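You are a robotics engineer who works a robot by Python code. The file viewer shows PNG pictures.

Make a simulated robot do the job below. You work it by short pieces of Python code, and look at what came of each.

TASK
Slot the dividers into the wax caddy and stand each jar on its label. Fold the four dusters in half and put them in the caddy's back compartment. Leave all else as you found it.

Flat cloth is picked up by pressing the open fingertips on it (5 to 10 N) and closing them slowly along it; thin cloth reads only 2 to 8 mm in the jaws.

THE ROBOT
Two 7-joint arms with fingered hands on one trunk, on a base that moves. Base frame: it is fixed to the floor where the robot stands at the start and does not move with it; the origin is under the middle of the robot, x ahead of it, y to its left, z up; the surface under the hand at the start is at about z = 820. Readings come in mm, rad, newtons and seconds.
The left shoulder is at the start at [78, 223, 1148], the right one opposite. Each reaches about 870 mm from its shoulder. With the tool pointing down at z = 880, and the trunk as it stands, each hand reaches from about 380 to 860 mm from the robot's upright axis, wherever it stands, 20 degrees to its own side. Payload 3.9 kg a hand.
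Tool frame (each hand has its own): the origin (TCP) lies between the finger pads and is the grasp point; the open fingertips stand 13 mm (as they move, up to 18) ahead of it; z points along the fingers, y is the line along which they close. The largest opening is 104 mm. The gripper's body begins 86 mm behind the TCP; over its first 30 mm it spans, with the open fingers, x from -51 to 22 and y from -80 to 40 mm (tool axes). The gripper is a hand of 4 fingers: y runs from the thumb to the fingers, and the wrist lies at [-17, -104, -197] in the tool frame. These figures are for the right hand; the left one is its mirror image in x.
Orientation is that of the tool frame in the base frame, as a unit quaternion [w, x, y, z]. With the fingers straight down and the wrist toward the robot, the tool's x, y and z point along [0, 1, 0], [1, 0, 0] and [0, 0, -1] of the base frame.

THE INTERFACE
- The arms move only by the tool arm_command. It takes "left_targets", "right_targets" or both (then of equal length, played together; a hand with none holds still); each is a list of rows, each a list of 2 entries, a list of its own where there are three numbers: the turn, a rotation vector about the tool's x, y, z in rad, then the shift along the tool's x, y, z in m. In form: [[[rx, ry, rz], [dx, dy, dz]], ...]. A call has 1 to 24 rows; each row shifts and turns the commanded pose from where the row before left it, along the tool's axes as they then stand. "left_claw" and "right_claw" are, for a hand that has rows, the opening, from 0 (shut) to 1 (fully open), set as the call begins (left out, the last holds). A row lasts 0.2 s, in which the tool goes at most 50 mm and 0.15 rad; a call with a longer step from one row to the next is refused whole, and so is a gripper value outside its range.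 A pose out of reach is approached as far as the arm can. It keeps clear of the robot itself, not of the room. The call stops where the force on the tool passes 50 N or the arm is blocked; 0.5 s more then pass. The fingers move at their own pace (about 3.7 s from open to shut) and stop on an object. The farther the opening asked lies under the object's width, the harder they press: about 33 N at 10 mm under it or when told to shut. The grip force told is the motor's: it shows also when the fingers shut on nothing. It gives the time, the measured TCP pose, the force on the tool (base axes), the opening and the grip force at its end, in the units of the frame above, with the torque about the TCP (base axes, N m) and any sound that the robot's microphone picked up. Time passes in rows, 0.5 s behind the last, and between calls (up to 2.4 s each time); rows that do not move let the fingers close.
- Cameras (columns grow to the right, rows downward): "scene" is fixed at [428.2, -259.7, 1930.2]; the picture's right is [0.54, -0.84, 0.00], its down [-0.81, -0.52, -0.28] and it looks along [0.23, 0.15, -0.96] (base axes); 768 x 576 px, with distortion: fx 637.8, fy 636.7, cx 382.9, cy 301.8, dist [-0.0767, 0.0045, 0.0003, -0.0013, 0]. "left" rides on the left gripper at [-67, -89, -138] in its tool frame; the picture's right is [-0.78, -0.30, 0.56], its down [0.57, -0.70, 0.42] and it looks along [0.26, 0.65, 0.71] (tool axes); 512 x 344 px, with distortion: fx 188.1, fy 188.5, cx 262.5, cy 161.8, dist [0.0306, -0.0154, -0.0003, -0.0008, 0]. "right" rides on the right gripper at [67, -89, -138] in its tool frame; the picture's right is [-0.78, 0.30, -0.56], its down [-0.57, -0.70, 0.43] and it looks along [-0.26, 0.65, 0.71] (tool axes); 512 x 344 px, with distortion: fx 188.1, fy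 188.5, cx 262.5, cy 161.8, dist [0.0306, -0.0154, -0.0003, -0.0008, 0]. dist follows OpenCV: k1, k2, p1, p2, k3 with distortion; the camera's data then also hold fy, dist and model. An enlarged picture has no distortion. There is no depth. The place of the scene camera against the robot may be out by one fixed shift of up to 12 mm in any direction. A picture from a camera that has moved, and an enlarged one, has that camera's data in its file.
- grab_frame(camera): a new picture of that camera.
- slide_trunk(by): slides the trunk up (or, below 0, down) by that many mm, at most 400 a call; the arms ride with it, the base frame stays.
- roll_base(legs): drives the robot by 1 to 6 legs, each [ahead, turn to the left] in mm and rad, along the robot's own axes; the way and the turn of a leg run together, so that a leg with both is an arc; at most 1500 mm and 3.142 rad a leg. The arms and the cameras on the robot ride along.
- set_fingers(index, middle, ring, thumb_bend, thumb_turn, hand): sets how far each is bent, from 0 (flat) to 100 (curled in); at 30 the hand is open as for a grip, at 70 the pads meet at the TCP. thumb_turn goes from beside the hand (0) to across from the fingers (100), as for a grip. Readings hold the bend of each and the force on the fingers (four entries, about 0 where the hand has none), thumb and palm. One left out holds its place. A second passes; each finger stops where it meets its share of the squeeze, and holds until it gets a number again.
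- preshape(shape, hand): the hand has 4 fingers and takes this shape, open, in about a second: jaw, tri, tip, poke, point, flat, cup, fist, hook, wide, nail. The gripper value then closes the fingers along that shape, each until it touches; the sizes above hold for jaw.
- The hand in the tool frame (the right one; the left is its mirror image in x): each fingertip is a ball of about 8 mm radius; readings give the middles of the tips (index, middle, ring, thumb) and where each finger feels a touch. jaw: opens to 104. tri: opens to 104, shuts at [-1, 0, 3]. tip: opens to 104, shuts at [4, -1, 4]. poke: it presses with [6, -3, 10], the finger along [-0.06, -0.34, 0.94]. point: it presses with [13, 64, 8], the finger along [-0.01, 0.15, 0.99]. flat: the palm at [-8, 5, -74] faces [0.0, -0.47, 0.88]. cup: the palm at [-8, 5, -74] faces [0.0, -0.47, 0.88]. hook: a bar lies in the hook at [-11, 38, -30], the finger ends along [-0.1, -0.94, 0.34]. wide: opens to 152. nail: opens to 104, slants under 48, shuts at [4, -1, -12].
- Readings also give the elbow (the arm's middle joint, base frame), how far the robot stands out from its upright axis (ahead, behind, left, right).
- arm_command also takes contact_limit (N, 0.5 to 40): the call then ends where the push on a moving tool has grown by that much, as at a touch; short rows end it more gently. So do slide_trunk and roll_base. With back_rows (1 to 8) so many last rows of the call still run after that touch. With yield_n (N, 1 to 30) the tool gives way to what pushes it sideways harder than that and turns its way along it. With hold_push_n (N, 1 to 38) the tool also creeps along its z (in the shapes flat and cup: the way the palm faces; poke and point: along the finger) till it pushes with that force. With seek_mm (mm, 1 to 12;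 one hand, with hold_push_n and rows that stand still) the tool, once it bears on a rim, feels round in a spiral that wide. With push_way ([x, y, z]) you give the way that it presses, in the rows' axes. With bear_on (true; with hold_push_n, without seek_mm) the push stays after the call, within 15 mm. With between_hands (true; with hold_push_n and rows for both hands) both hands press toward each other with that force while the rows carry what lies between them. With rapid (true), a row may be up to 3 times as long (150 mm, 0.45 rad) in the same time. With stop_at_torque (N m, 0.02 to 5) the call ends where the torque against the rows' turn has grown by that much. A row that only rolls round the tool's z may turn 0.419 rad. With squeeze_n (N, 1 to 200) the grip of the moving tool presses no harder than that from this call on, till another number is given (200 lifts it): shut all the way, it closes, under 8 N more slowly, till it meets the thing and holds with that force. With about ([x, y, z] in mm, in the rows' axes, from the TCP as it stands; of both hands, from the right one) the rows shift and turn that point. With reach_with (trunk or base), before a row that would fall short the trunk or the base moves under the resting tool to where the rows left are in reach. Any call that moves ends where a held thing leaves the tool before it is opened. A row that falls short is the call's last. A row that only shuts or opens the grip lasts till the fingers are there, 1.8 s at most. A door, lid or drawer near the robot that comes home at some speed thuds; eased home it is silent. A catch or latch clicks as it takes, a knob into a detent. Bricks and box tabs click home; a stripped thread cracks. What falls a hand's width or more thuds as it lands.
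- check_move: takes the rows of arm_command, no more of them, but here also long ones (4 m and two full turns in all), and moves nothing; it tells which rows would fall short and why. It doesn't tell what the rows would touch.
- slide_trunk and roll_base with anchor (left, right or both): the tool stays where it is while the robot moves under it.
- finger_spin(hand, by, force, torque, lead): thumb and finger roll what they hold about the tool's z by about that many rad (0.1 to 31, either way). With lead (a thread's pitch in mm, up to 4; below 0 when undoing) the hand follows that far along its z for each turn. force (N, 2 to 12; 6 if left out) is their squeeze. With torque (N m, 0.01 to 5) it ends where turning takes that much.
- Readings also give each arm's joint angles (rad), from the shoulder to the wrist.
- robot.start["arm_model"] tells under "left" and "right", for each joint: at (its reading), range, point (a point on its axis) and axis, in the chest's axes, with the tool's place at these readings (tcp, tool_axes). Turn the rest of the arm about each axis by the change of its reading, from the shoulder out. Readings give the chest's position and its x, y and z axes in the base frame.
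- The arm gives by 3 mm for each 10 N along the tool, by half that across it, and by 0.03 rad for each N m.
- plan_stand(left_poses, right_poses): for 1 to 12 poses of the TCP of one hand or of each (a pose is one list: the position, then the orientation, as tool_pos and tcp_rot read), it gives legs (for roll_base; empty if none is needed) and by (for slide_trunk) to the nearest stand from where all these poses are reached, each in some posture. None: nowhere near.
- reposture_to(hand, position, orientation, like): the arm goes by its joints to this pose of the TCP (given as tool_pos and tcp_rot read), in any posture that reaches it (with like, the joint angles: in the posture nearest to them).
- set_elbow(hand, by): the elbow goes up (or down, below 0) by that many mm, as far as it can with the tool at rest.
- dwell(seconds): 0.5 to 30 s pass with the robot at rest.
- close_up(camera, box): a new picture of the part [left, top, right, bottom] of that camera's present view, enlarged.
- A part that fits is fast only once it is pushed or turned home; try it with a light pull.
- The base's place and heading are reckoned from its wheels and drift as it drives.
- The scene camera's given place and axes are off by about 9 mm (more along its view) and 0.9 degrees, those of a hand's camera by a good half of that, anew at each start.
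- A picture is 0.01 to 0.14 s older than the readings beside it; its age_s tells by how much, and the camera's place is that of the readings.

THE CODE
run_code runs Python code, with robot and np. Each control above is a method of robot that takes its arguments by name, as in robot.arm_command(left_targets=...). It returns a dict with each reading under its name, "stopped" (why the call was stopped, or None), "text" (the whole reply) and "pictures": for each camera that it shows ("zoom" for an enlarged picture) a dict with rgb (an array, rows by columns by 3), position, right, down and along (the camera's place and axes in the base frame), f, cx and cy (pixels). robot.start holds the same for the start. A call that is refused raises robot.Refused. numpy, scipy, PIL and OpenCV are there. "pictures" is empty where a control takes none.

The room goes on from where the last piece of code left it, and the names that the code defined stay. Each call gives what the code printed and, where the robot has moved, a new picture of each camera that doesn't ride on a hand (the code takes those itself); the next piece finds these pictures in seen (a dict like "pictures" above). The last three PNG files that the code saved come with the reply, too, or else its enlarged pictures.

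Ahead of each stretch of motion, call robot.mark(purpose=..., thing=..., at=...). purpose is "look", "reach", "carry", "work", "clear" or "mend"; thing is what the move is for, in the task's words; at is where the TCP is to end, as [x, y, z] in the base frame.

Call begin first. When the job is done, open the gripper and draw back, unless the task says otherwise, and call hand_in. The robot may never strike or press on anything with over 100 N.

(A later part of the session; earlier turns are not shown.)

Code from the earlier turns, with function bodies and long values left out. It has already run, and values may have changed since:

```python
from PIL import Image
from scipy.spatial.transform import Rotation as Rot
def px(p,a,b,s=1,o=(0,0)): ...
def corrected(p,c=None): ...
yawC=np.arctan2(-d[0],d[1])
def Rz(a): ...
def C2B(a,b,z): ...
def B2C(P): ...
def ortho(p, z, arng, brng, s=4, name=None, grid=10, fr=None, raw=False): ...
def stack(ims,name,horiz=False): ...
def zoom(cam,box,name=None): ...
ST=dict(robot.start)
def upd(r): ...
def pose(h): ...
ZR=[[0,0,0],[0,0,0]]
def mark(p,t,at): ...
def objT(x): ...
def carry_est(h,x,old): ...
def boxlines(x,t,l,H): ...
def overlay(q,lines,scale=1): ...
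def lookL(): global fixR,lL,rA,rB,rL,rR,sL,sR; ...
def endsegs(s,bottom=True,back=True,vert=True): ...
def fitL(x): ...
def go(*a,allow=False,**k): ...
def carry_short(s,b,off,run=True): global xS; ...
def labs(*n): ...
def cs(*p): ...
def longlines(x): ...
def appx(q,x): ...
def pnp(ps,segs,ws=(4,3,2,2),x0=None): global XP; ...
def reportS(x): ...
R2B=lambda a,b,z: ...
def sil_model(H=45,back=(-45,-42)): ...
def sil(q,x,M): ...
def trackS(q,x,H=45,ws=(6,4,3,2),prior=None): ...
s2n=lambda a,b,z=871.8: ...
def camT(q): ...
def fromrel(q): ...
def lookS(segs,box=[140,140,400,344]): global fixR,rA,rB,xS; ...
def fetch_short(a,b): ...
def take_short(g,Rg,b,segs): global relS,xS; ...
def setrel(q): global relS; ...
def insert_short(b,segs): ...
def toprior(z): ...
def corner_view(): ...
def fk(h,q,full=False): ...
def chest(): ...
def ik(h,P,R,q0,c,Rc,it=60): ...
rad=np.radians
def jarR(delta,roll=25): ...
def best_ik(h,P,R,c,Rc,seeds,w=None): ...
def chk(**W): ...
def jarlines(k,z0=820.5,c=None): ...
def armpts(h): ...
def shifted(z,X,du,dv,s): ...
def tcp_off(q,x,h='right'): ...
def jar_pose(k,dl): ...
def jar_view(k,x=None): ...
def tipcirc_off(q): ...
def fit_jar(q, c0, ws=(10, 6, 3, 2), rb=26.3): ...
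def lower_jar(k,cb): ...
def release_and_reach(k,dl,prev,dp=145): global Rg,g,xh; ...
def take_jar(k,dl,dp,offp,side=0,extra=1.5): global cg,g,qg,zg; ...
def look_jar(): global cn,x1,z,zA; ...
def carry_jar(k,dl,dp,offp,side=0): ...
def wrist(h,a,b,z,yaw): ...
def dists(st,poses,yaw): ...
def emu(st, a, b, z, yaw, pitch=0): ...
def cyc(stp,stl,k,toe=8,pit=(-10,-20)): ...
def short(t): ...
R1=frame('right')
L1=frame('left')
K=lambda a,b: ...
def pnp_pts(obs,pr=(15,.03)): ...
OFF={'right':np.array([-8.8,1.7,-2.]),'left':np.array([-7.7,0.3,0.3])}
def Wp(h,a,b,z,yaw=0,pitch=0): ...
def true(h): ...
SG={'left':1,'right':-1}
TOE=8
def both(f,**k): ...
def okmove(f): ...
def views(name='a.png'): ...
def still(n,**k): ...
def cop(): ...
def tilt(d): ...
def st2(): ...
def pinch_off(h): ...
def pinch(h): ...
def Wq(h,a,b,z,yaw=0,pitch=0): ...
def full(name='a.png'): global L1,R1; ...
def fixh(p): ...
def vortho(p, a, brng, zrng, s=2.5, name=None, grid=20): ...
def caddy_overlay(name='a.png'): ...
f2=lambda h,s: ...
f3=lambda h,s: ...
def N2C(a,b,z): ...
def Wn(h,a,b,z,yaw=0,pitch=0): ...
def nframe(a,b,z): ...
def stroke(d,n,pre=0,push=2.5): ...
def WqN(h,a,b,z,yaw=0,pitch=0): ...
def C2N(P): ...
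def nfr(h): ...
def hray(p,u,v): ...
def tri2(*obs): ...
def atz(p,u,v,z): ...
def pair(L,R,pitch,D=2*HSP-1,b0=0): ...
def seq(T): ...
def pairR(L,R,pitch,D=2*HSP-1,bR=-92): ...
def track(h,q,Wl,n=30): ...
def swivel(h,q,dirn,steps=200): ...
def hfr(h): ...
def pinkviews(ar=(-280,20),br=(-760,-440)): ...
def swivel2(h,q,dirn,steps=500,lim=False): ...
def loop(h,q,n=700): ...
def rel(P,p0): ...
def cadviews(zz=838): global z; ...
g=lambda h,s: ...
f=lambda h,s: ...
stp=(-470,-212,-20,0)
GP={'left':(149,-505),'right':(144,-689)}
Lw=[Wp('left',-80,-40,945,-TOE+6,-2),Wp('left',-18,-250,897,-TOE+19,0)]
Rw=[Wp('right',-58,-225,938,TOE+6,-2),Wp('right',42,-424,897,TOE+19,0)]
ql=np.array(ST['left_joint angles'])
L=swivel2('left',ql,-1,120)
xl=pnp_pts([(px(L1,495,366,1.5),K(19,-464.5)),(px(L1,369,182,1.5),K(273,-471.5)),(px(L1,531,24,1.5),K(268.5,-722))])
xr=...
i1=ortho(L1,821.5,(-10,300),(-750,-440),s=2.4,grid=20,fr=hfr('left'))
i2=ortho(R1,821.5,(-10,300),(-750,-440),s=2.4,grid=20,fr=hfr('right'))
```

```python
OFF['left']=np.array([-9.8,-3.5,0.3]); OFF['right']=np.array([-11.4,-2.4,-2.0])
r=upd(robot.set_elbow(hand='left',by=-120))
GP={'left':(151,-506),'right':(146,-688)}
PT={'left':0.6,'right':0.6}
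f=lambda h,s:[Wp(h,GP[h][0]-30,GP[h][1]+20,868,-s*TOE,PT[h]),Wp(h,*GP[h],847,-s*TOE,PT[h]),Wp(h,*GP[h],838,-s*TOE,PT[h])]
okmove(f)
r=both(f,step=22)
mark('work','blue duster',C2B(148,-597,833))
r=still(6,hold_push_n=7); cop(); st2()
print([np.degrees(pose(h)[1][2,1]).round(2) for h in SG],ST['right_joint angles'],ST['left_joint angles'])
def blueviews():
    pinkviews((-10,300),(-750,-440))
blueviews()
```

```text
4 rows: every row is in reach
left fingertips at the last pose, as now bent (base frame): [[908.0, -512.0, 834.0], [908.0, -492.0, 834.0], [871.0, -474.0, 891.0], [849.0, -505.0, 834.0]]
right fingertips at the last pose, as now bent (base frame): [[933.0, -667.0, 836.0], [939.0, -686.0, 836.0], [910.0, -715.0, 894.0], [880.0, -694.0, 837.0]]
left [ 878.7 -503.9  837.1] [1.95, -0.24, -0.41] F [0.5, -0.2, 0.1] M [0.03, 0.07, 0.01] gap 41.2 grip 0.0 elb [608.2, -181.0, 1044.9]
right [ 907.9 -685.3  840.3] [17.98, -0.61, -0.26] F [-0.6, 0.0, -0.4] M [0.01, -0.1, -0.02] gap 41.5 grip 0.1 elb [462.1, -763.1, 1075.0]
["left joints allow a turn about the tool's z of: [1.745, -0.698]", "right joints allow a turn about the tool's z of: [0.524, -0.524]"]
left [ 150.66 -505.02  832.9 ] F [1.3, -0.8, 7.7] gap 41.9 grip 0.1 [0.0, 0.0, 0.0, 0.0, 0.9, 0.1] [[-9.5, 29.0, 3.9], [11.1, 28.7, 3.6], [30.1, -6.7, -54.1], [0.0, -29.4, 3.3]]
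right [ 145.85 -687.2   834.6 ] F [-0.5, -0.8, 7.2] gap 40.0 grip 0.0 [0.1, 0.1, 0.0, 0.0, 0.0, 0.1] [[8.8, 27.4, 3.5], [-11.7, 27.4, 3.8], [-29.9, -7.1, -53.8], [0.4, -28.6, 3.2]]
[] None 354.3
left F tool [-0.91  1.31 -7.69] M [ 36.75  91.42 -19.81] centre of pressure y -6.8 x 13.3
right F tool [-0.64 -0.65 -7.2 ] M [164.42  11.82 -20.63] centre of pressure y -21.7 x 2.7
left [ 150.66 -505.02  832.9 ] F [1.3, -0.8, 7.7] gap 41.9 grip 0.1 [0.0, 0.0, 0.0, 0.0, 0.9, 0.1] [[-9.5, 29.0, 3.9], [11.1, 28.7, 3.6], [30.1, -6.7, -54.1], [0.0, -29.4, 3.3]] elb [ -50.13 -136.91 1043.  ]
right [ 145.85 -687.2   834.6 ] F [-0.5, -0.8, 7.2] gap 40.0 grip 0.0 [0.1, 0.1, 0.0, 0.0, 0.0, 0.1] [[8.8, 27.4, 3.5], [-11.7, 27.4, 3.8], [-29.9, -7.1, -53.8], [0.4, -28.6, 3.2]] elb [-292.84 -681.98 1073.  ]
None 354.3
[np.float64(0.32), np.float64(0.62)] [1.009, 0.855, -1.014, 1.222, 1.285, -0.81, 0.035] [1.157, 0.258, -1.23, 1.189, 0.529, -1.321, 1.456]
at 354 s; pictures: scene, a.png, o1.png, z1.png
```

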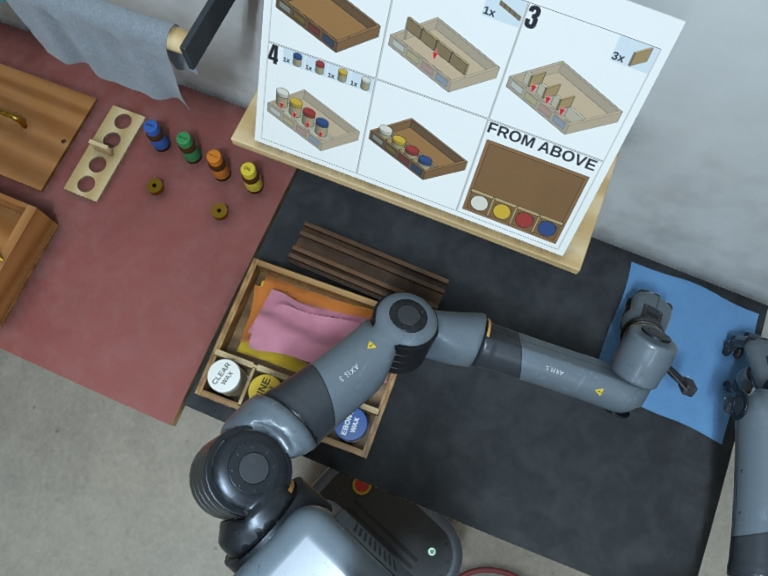

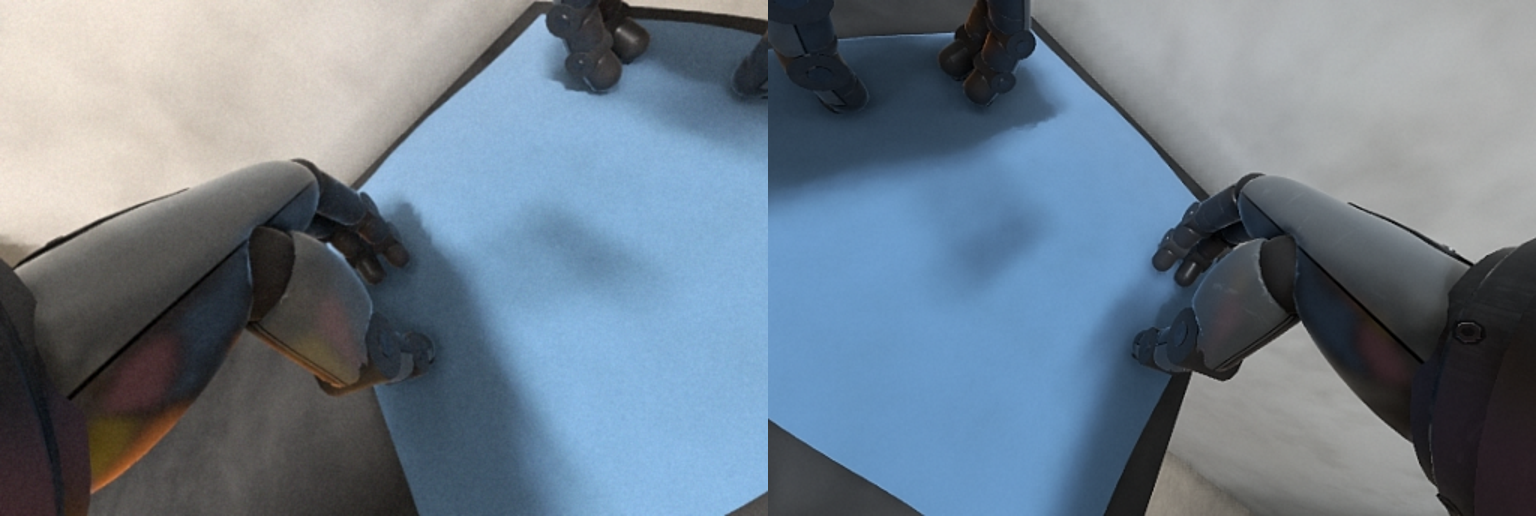

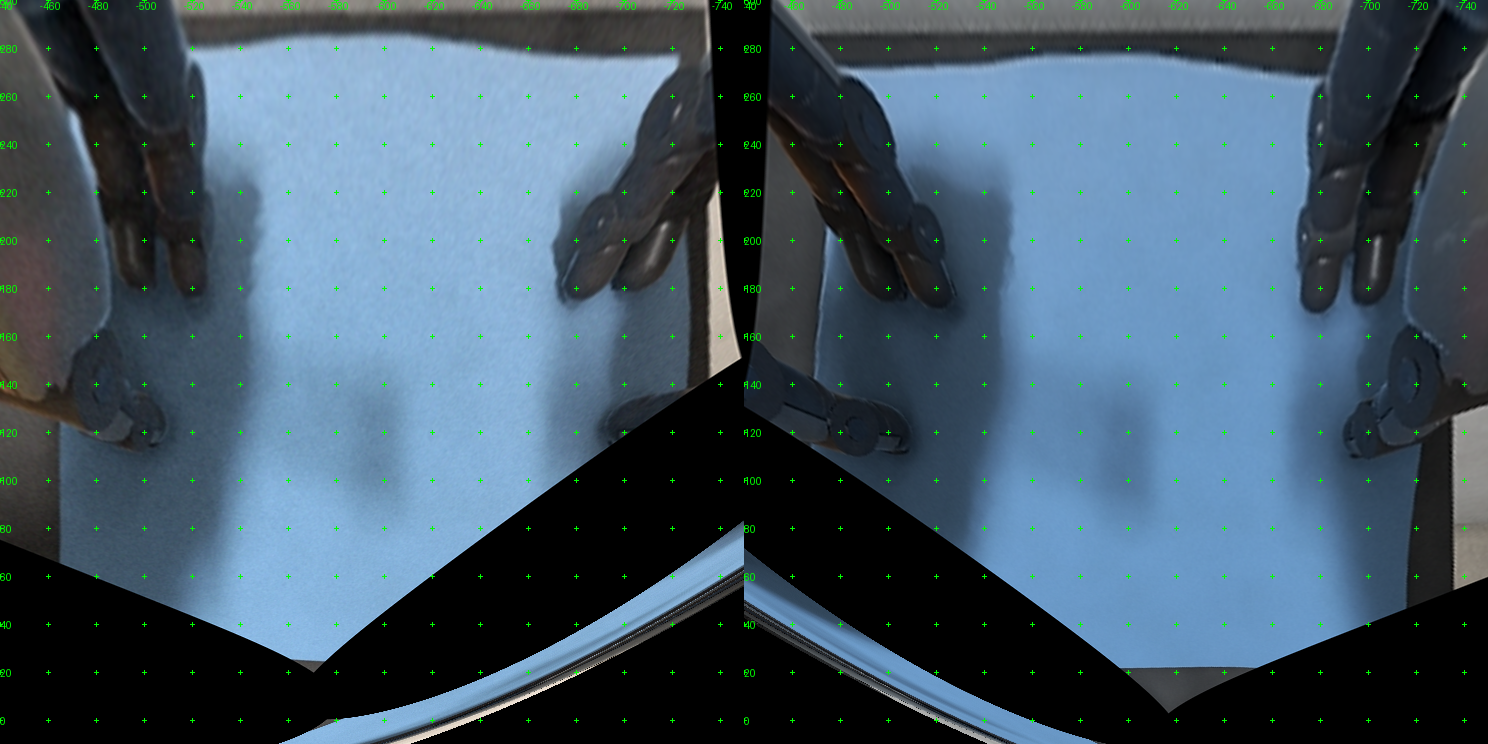

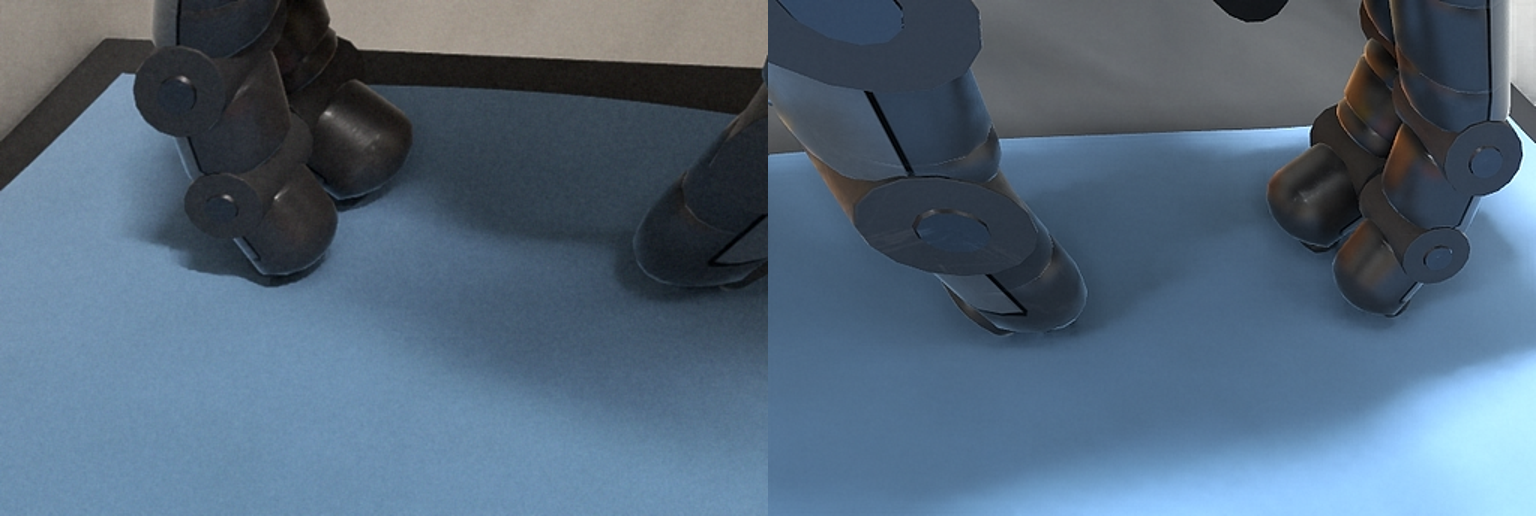

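```python
P,R=pose('right')
print((R@Rot.from_rotvec([rad(-0.6),0,0]).as_matrix())[2,1],R[2,1])
sgn=-1 if (R@Rot.from_rotvec([rad(-0.6),0,0]).as_matrix())[2,1]<R[2,1] else 1
r=upd(robot.arm_command(left_targets=[ZR]*4,right_targets=[[[sgn*rad(0.6),0,0],[0,0,0]]]+[ZR]*3,hold_push_n=7))
BIAS={'left':(np.array([0.5,-0.2,0.1]),np.array([0.03,0.07,0.01])),'right':(np.array([-0.6,0,-0.4]),np.array([0.01,-0.1,-0.02]))}
def cop2():
    for h in SG:
        P,R=pose(h);F=R.T@(np.array(ST[h+'_wrist_force'])-BIAS[h][0]);M=R.T@(np.array(ST[h+'_moment'])-BIAS[h][1])*1000
        print(h,'F',F,'cop y',round((M[0]+12*F[1])/F[2],1),'x',round(-(M[1]-12*F[0])/F[2],1),'pitch',np.degrees(R[2,1]).round(2))
cop(); cop2(); st2()
```

```text
0.0212043150295182 0.010733832190286303
left F tool [-0.21  1.9  -7.77] M [-54.16 118.5  -18.02] centre of pressure y 4.0 x 15.6
right F tool [-1.56 -1.03 -6.1 ] M [ 12.61  25.35 -79.99] centre of pressure y -0.0 x 7.2
left F [ 0.01  1.41 -7.68] cop y 13.8 x 11.2 pitch 0.8
right F [-1.75 -0.46 -6.5 ] cop y -16.2 x 10.5 pitch 0.07
left [ 150.84 -505.15  833.1 ] F [1.8, -0.1, 7.8] gap 41.5 grip 0.2 [0.1, 0.0, 0.1, 0.0, 0.6, 0.1] [[-8.1, 28.0, 4.6], [11.1, 28.7, 3.6], [30.1, -6.7, -54.1], [-0.6, -30.7, 2.5]] elb [ -50.28 -137.19 1042.  ]
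right [ 146.13 -687.35  834.2 ] F [-0.5, -1.8, 6.1] gap 41.2 grip 0.0 [0.0, 0.1, 0.0, 0.0, 0.0, 0.1] [[8.8, 27.4, 3.5], [-11.7, 27.4, 3.8], [-29.9, -7.1, -53.8], [0.4, -28.6, 3.2]] elb [-290.4  -680.28 1074.  ]
None 355.4
at 355 s; pictures: scene
```

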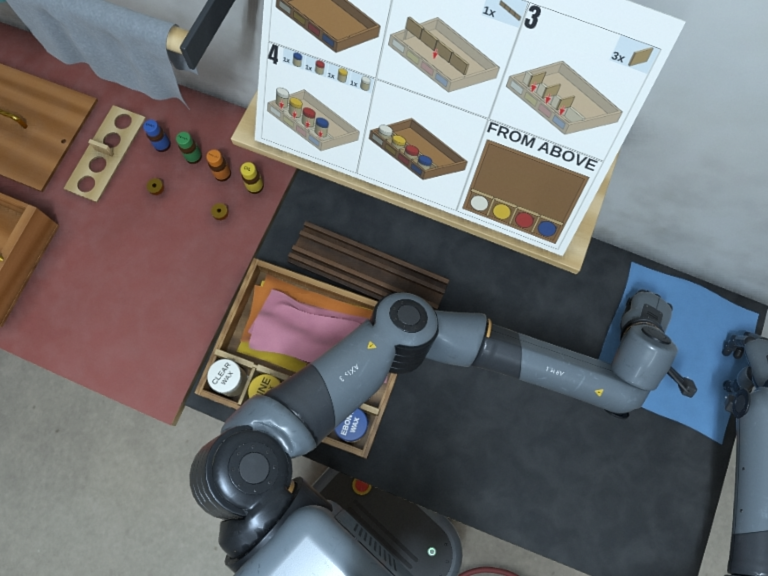

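```python
rx=lambda d:[[rad(d),0,0],[0,0,0]]
r=upd(robot.arm_command(left_targets=[rx(-0.5)]+[rx(-0.15)]*5+[ZR]*4,right_targets=[rx(-0.02)]+[rx(-0.12)]*5+[ZR]*4,left_claw=0,right_claw=0,hold_push_n=7,squeeze_n=25))
st2(); cop2()
for h in SG: print(h,pinch(h))
blueviews()
```

```text
left [ 148.16 -505.39  834.5 ] F [-4.3, -1.8, 6.3] gap 3.7 grip 0.1 [0.1, 0.1, 0.1, 0.0, 5.6, 0.0] [[-5.9, 0.8, 3.2], [10.3, 26.7, 3.3], [30.1, -6.7, -54.1], [0.6, -13.5, 4.5]] elb [ -50.35 -135.85 1042.  ]
right [ 145.6  -686.34  831.4 ] F [-2.6, -1.3, 5.0] gap 6.8 grip 25.0 [0.1, 0.0, 0.1, 0.0, 0.1, 0.1] [[6.7, 7.0, 0.7], [-10.8, -6.0, -2.6], [-29.9, -6.5, -59.2], [1.4, -6.8, -1.4]] elb [-293.43 -680.75 1071.1 ]
None 357.9
left F [-1.47 -4.71 -6.3 ] cop y -8.5 x 2.0 pitch 1.29
right F [-0.61 -2.22 -5.43] cop y 8.4 x 6.1 pitch 0.89
left [ 148.28 -505.4   834.5 ]
right [ 142.48 -686.79  831.35]
at 359 s; pictures: scene, a.png, o1.png, z1.png
```

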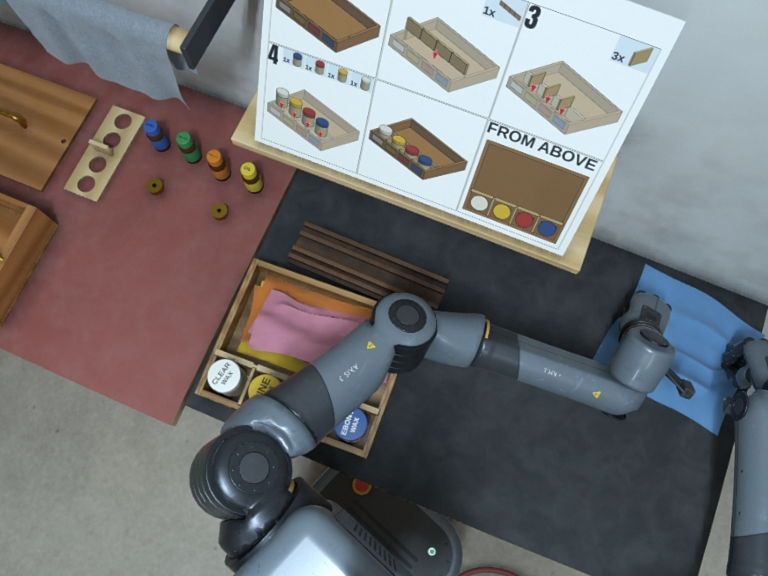

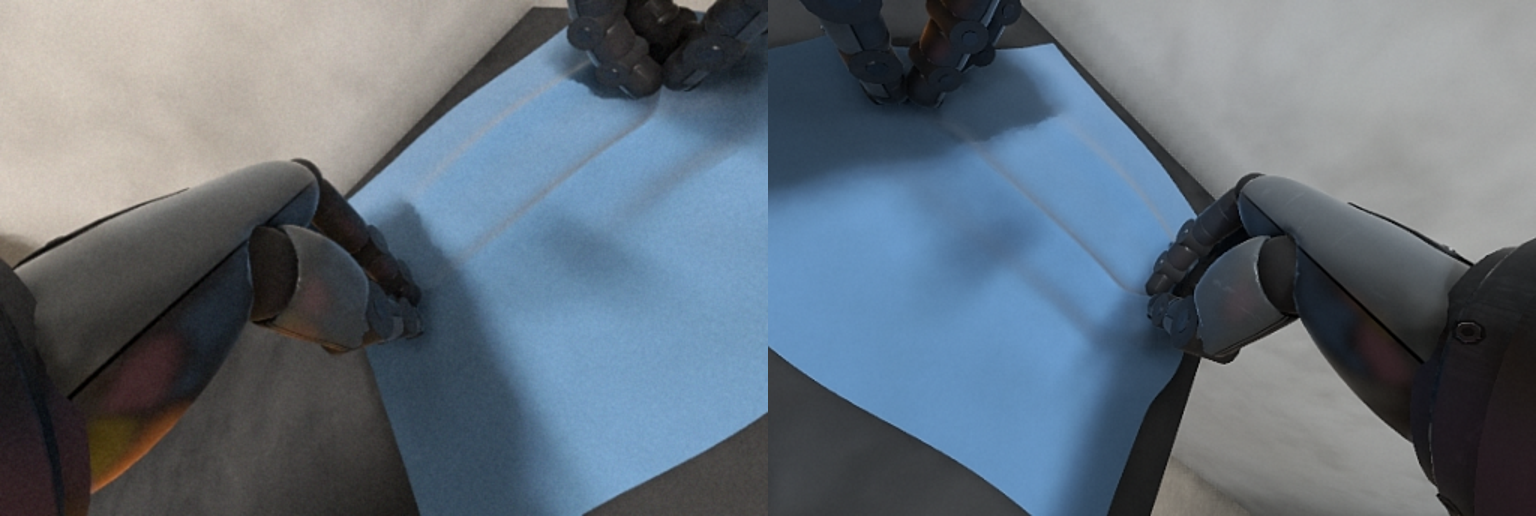

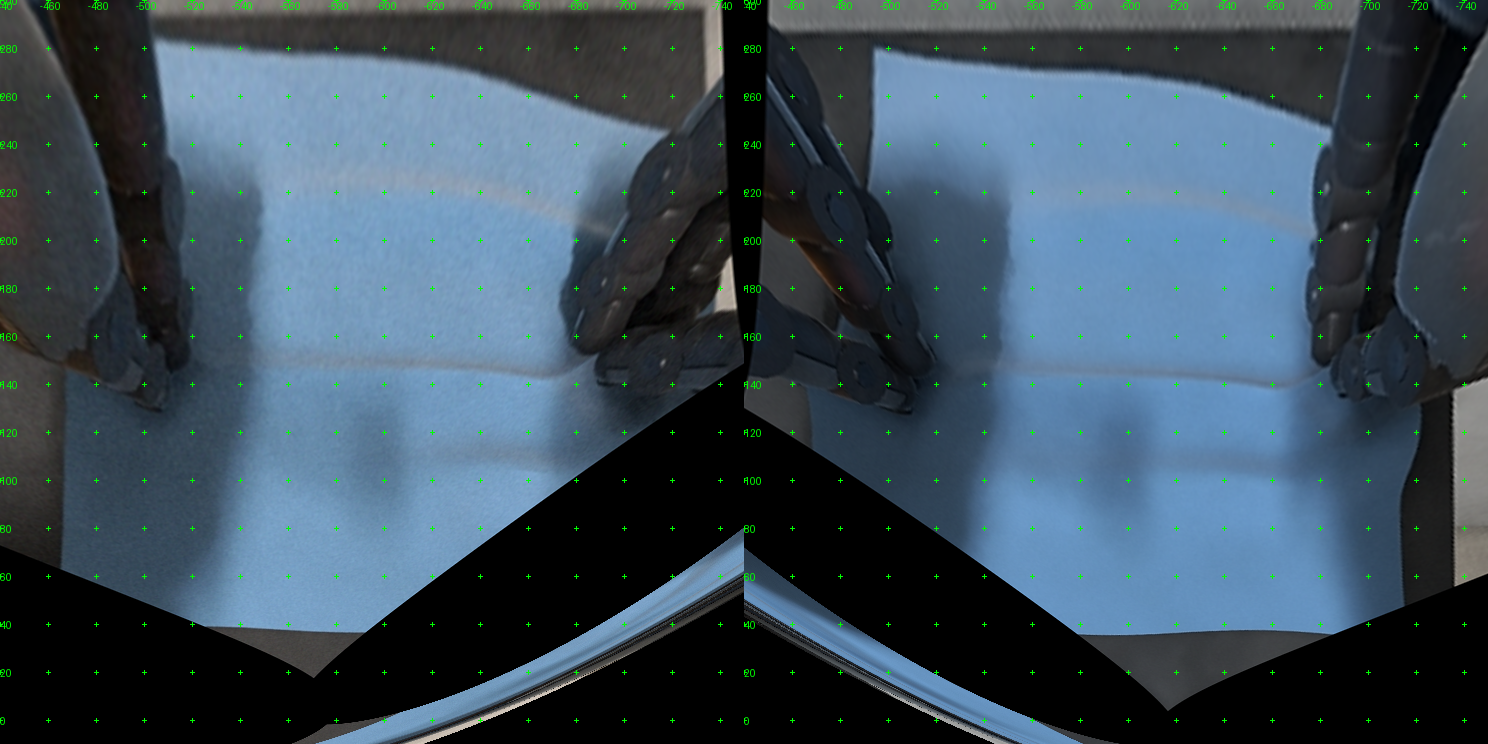

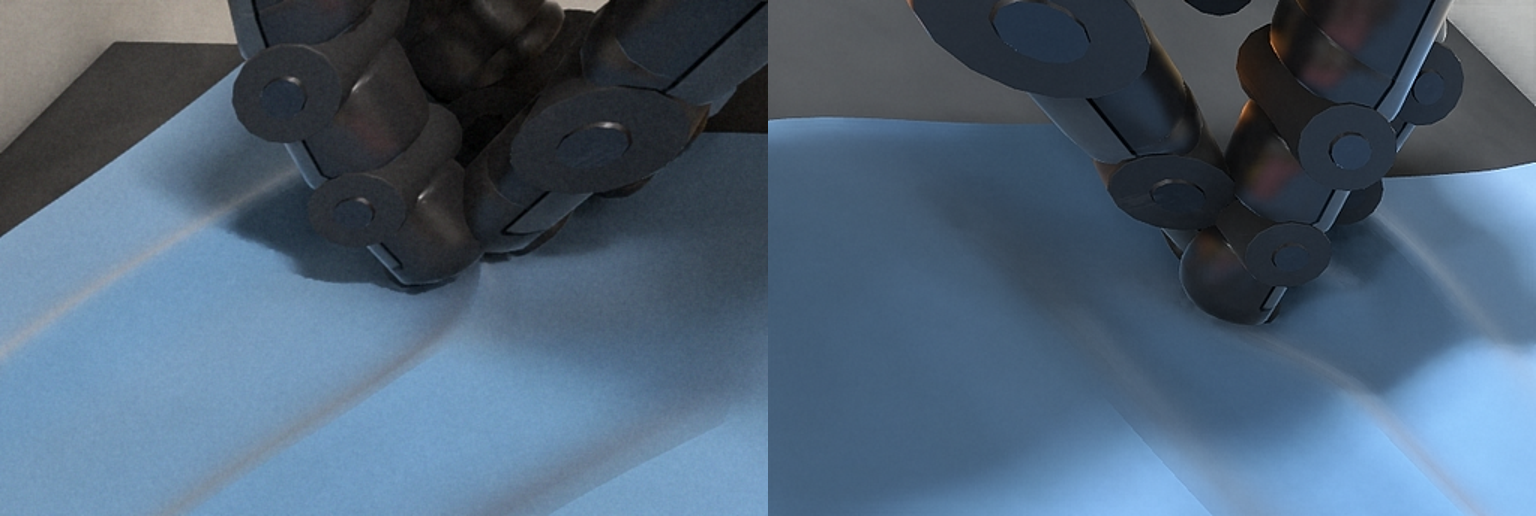

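```python
g_=robot.grab_frame(camera='scene'); print(list(g_.keys()))
print(g_['text'][:1500])
a=zoom('left',[220,150,320,250]);b=zoom('right',[210,150,310,250])
stack([Image.fromarray(p['rgb']).resize((700,700),Image.BICUBIC) for p in(a,b)],'z2.png',True)
a=zoom('left',[370,0,490,100]);b=zoom('right',[40,0,160,100])
stack([Image.fromarray(p['rgb']).resize((768,640),Image.BICUBIC) for p in(a,b)],'z1.png',True)
z=zoom('scene',[560,240,768,460]); ortho(z,821.5,(-10,300),(-750,-440),s=3,grid=20,name='o2.png')
```

```text
['stopped', 'text', 'taken', 'pictures']
taken
at 359 s; pictures: z2.png, z1.png, o2.png
```

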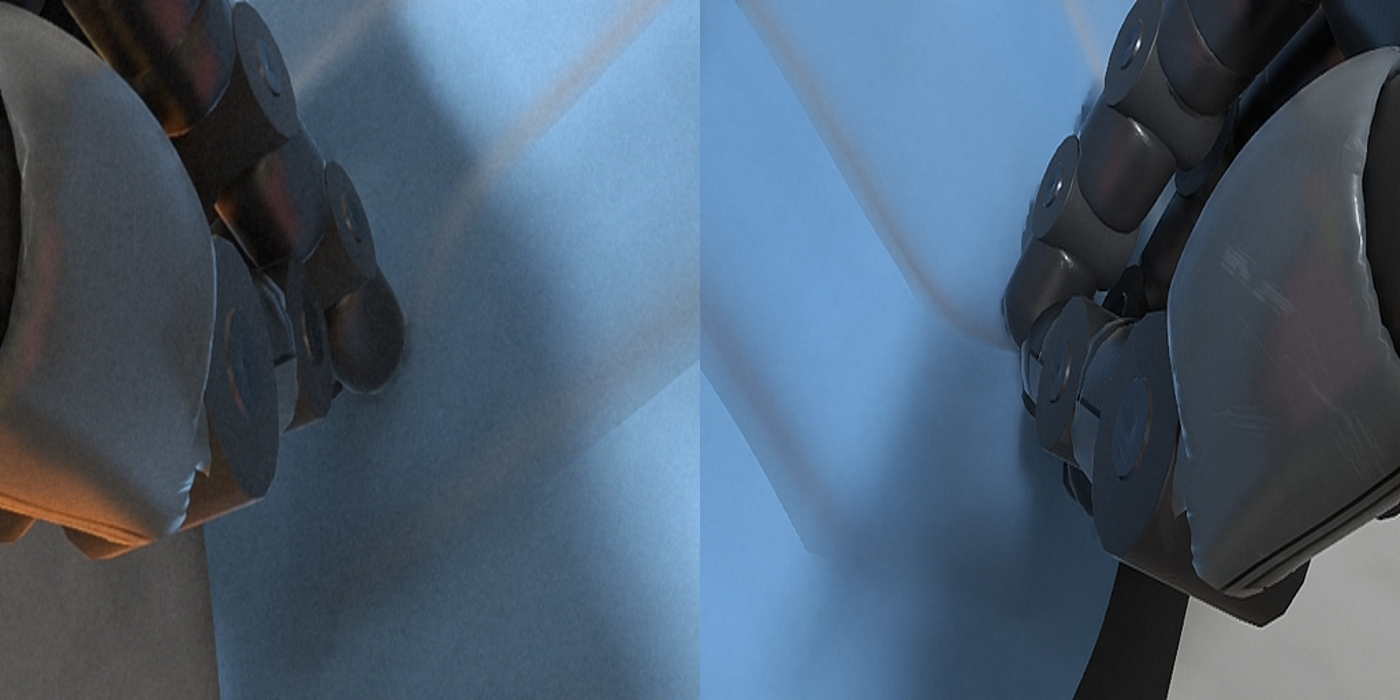

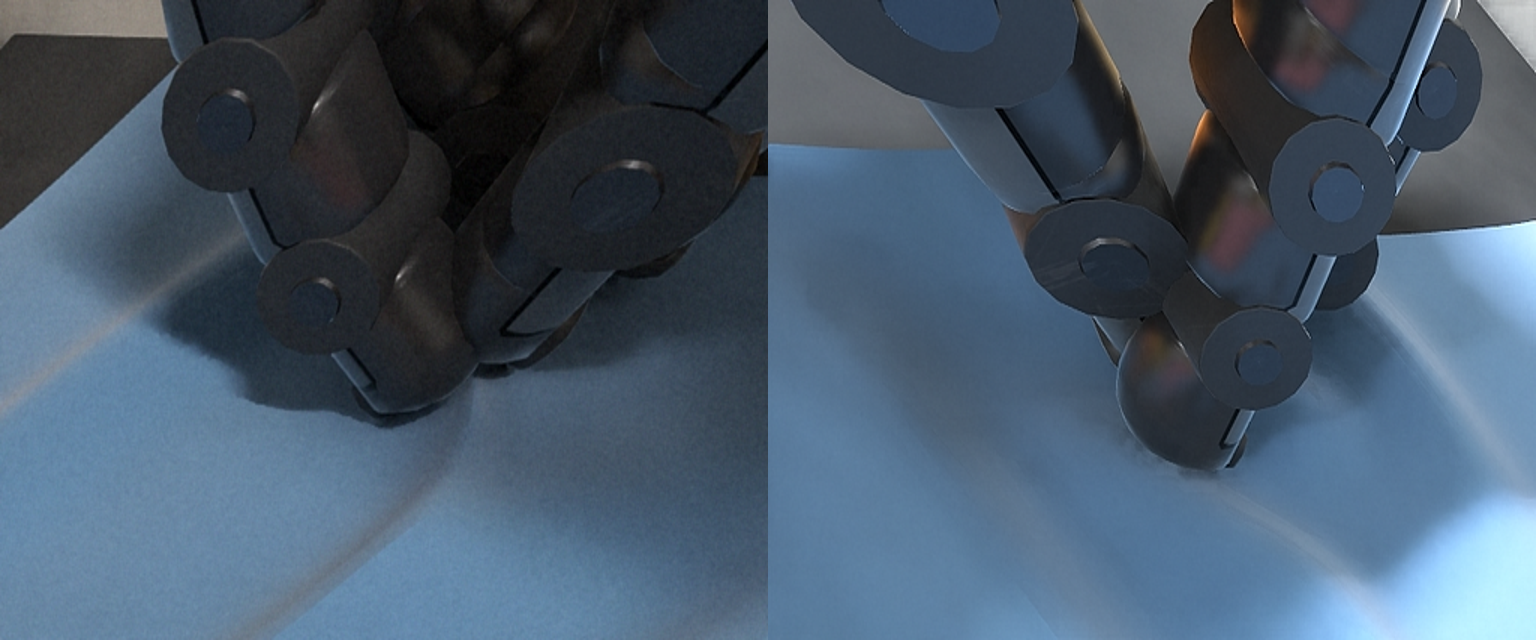

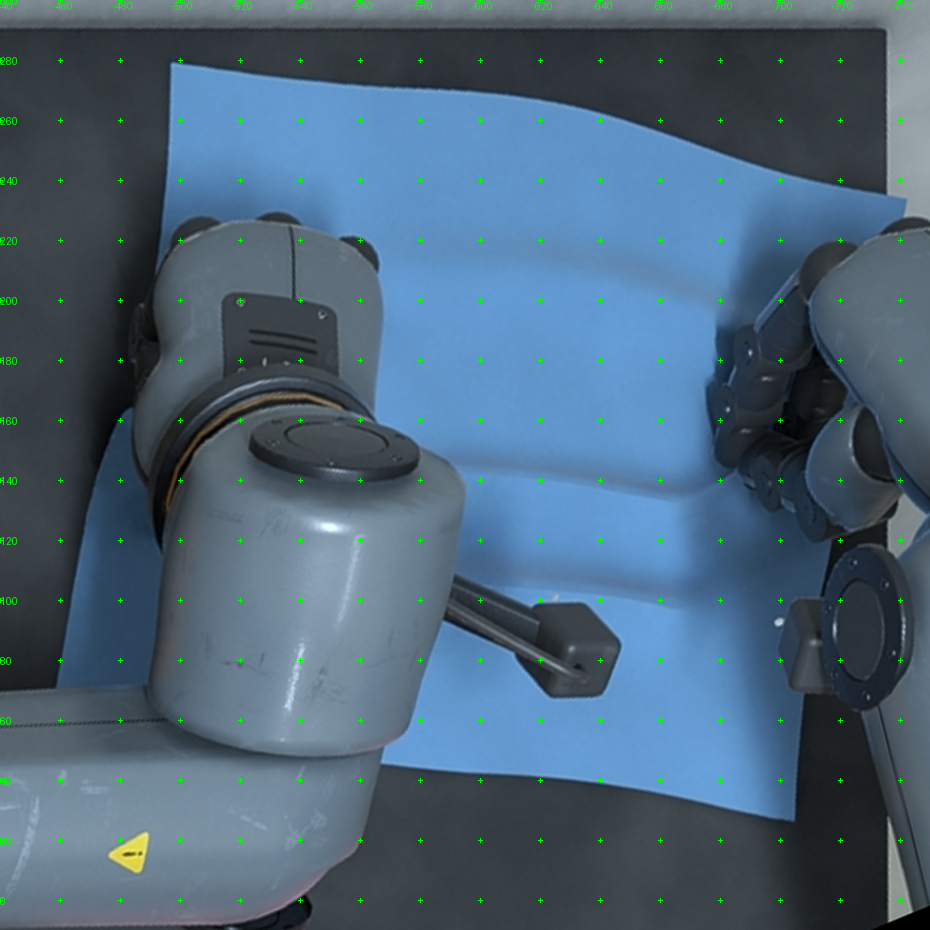

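```python
mark('mend','blue duster',C2B(150,-600,833))
r=upd(robot.arm_command(left_targets=[[[0,0,0],[0,0,-0.005]]]*2+[ZR],right_targets=[[[0,0,0],[0,0,-0.006]]]*2+[ZR],left_claw=0.56,right_claw=0.52))
st2()
z=zoom('scene',[560,240,768,460]); ortho(z,821.5,(-10,300),(-750,-440),s=3,grid=20,name='o2.png')
full('a.png')
i1=ortho(L1,821.5,(-10,300),(-750,-440),s=2.4,grid=20,fr=hfr('left'))
i2=ortho(R1,821.5,(-10,300),(-750,-440),s=2.4,grid=20,fr=hfr('right'))
stack([i1,i2],'o1.png',True)
```

```text
left [ 151.05 -505.09  840.6 ] F [-0.1, -0.3, 0.3] gap 56.4 grip 0.2 [0.0, 0.1, 0.1, 0.1, 0.1, 0.1] [[-9.3, 35.8, 4.7], [10.6, 36.8, 4.1], [30.1, -6.7, -54.1], [0.1, -36.8, 3.3]] elb [ -49.19 -135.05 1044.  ]
right [ 146.46 -687.21  839.6 ] F [-0.5, -0.4, -0.4] gap 53.9 grip 0.1 [0.1, 0.0, 0.0, 0.0, 0.1, 0.1] [[9.9, 35.4, 3.4], [-11.7, 35.9, 3.9], [-29.4, -6.5, -54.0], [0.7, -36.5, 3.6]] elb [-295.01 -683.32 1075.2 ]
None 360.2
at 360 s; pictures: scene, o2.png, a.png, o1.png
```

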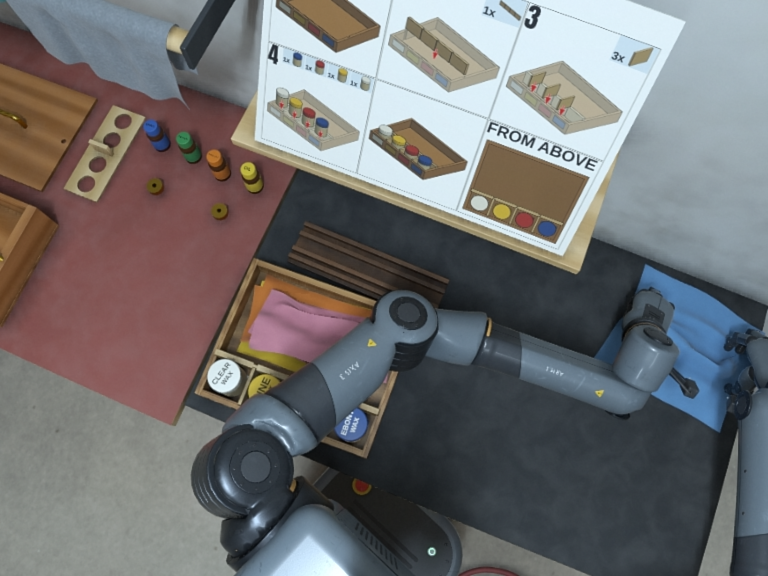

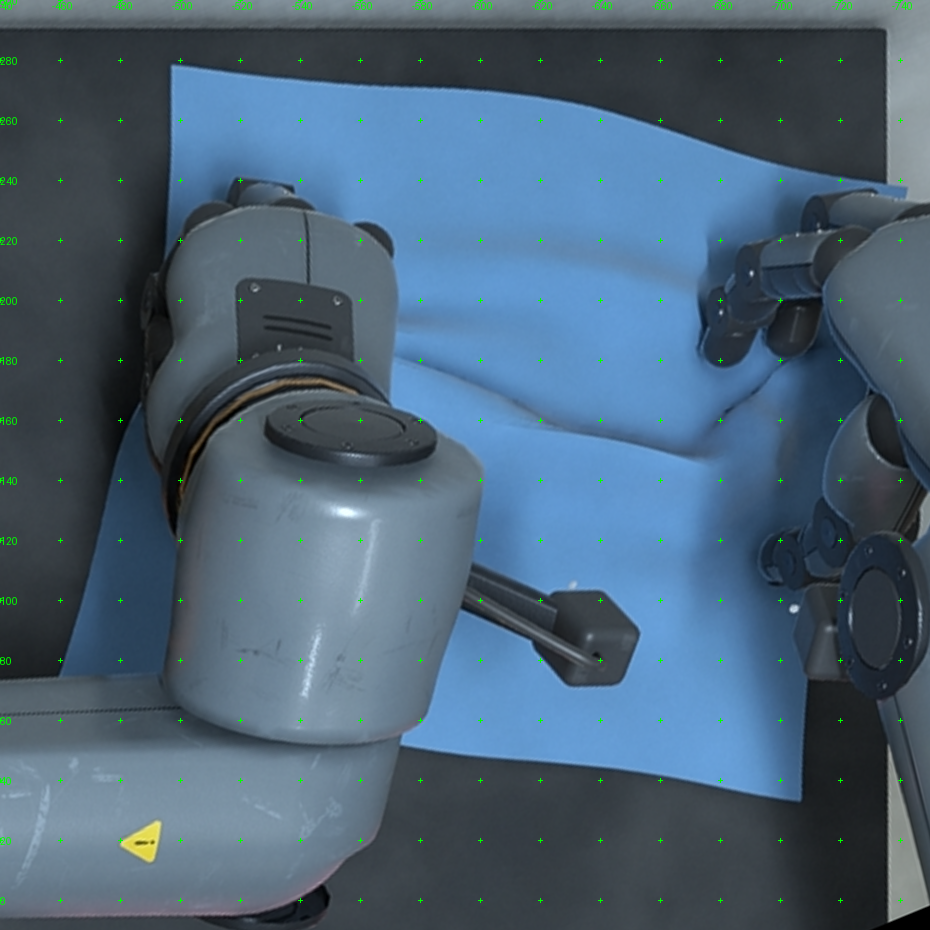

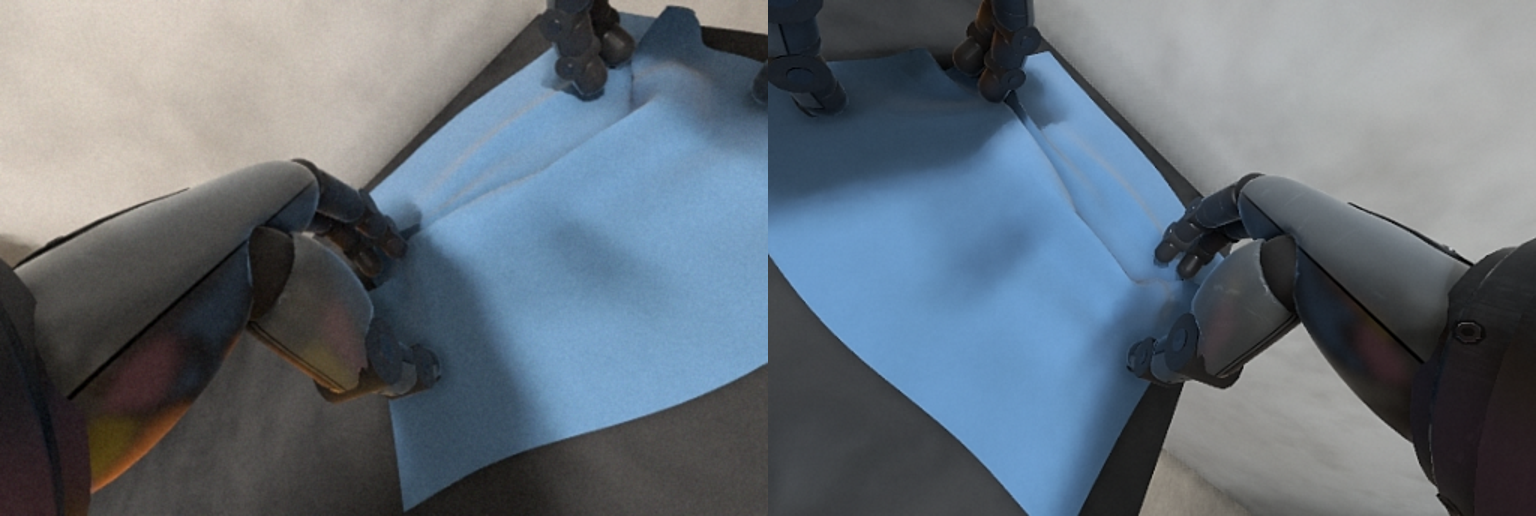

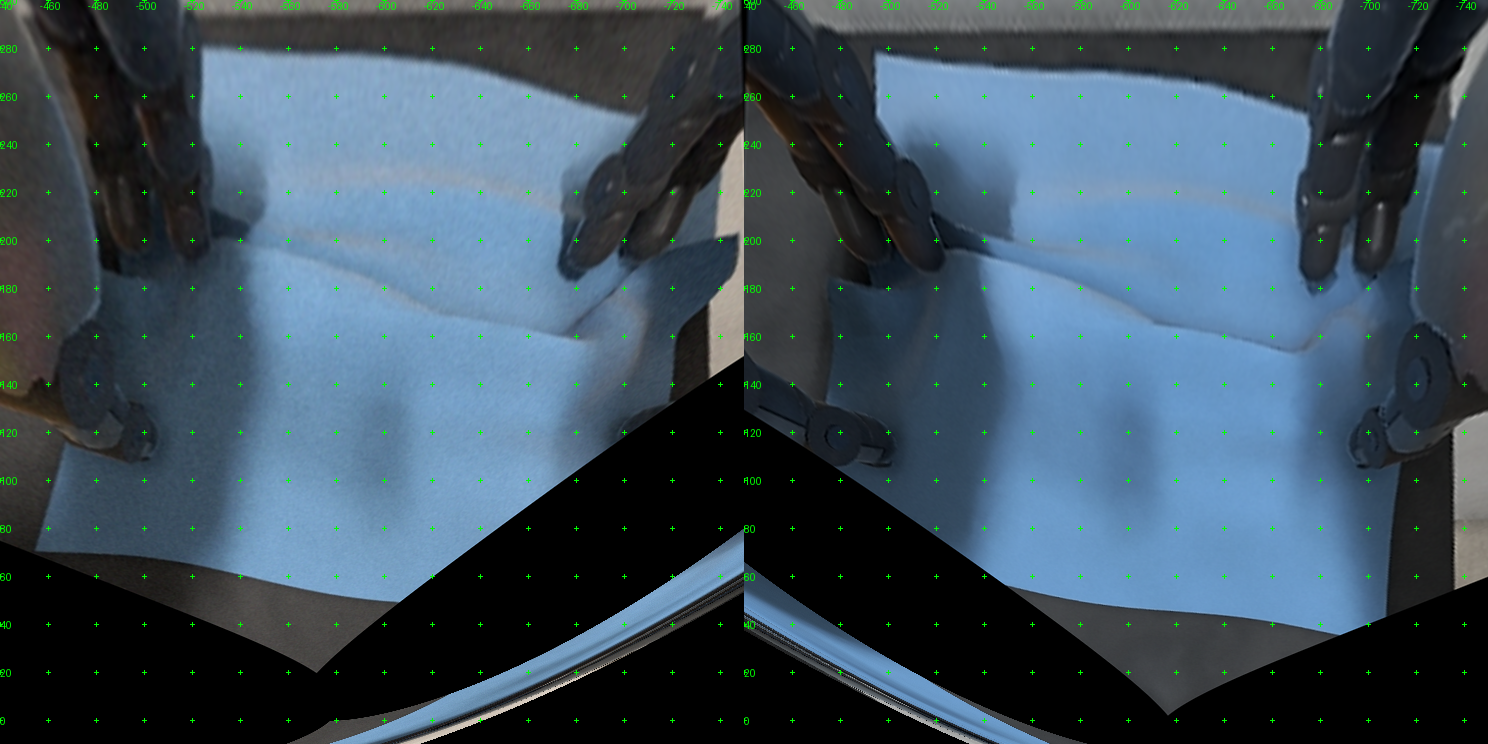

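```python
GP={'left':(179,-521),'right':(159,-685)}
YW={'left':-15,'right':1}
f=lambda h,s:[Wp(h,true(h)[0]+3,true(h)[1],853,-s*TOE-2,1.2),Wp(h,*GP[h],855,YW[h],1.2)]
r=both(f,step=12)
r=go(left=[Wp('left',*GP['left'],836.5,YW['left'],1.2)],right=[Wp('right',*GP['right'],836.5,YW['right'],1.0)],n=4,lc=0.42,rc=0.42)
st2()
full('a.png')
a=zoom('left',[350,0,512,110]);b=zoom('right',[10,0,172,110])
stack([Image.fromarray(p['rgb']).resize((768,520),Image.BICUBIC) for p in(a,b)],'z1.png',True)
z=zoom('scene',[560,240,768,460]); ortho(z,821.5,(-10,300),(-750,-440),s=3,grid=20,name='o2.png')
```

```text
left [ 908.9 -514.2  855. ] [-5.11, -1.29, 0.06] F [0.3, -0.3, 0.2] M [0.04, 0.05, 0.01] gap 58.0 grip 0.0 elb [611.0, -193.8, 1059.0]
right [ 920.4 -680.4  856.8] [10.87, -1.22, -0.03] F [-0.7, -0.1, -0.2] M [0.02, -0.1, -0.01] gap 54.6 grip 0.0 elb [468.2, -759.1, 1078.1]
["left joints allow a turn about the tool's z of: [1.396, -0.698]", "right joints allow a turn about the tool's z of: [0.349, -0.698]"]
left [ 909.7 -515.2  835.5] [-4.62, -1.3, 0.05] F [0.3, -0.3, 0.1] M [0.05, 0.04, 0.02] gap 42.2 grip 0.0 elb [606.0, -200.3, 1052.1]
right [ 919.7 -680.2  838.5] [11.04, -1.29, -0.12] F [-0.5, -0.6, 0.2] M [0.07, -0.04, 0.03] gap 44.0 grip 0.1 elb [468.1, -756.0, 1070.1]
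["left joints allow a turn about the tool's z of: [1.222, -0.524]", "right joints allow a turn about the tool's z of: [0.349, -0.698]"]
left [ 179.29 -521.6   835.8 ] F [0.3, -0.3, 0.1] gap 42.2 grip 0.0 [0.1, 0.1, 0.0, 0.0, 0.1, 0.1] [[-9.9, 29.9, 3.6], [10.7, 30.2, 4.8], [29.5, -7.9, -53.7], [-0.6, -30.2, 4.6]] elb [ -54.64 -154.8  1052.1 ]
right [ 158.59 -684.7   836.5 ] F [-0.5, -0.6, 0.2] gap 44.0 grip 0.1 [0.1, 0.1, 0.0, 0.1, 0.0, 0.1] [[9.0, 29.6, 3.9], [-10.5, 28.5, 3.0], [-29.4, -6.5, -54.0], [-0.4, -30.1, 1.3]] elb [-287.91 -677.68 1070.1 ]
None 363.1
at 363 s; pictures: scene, a.png, z1.png, o2.png
```

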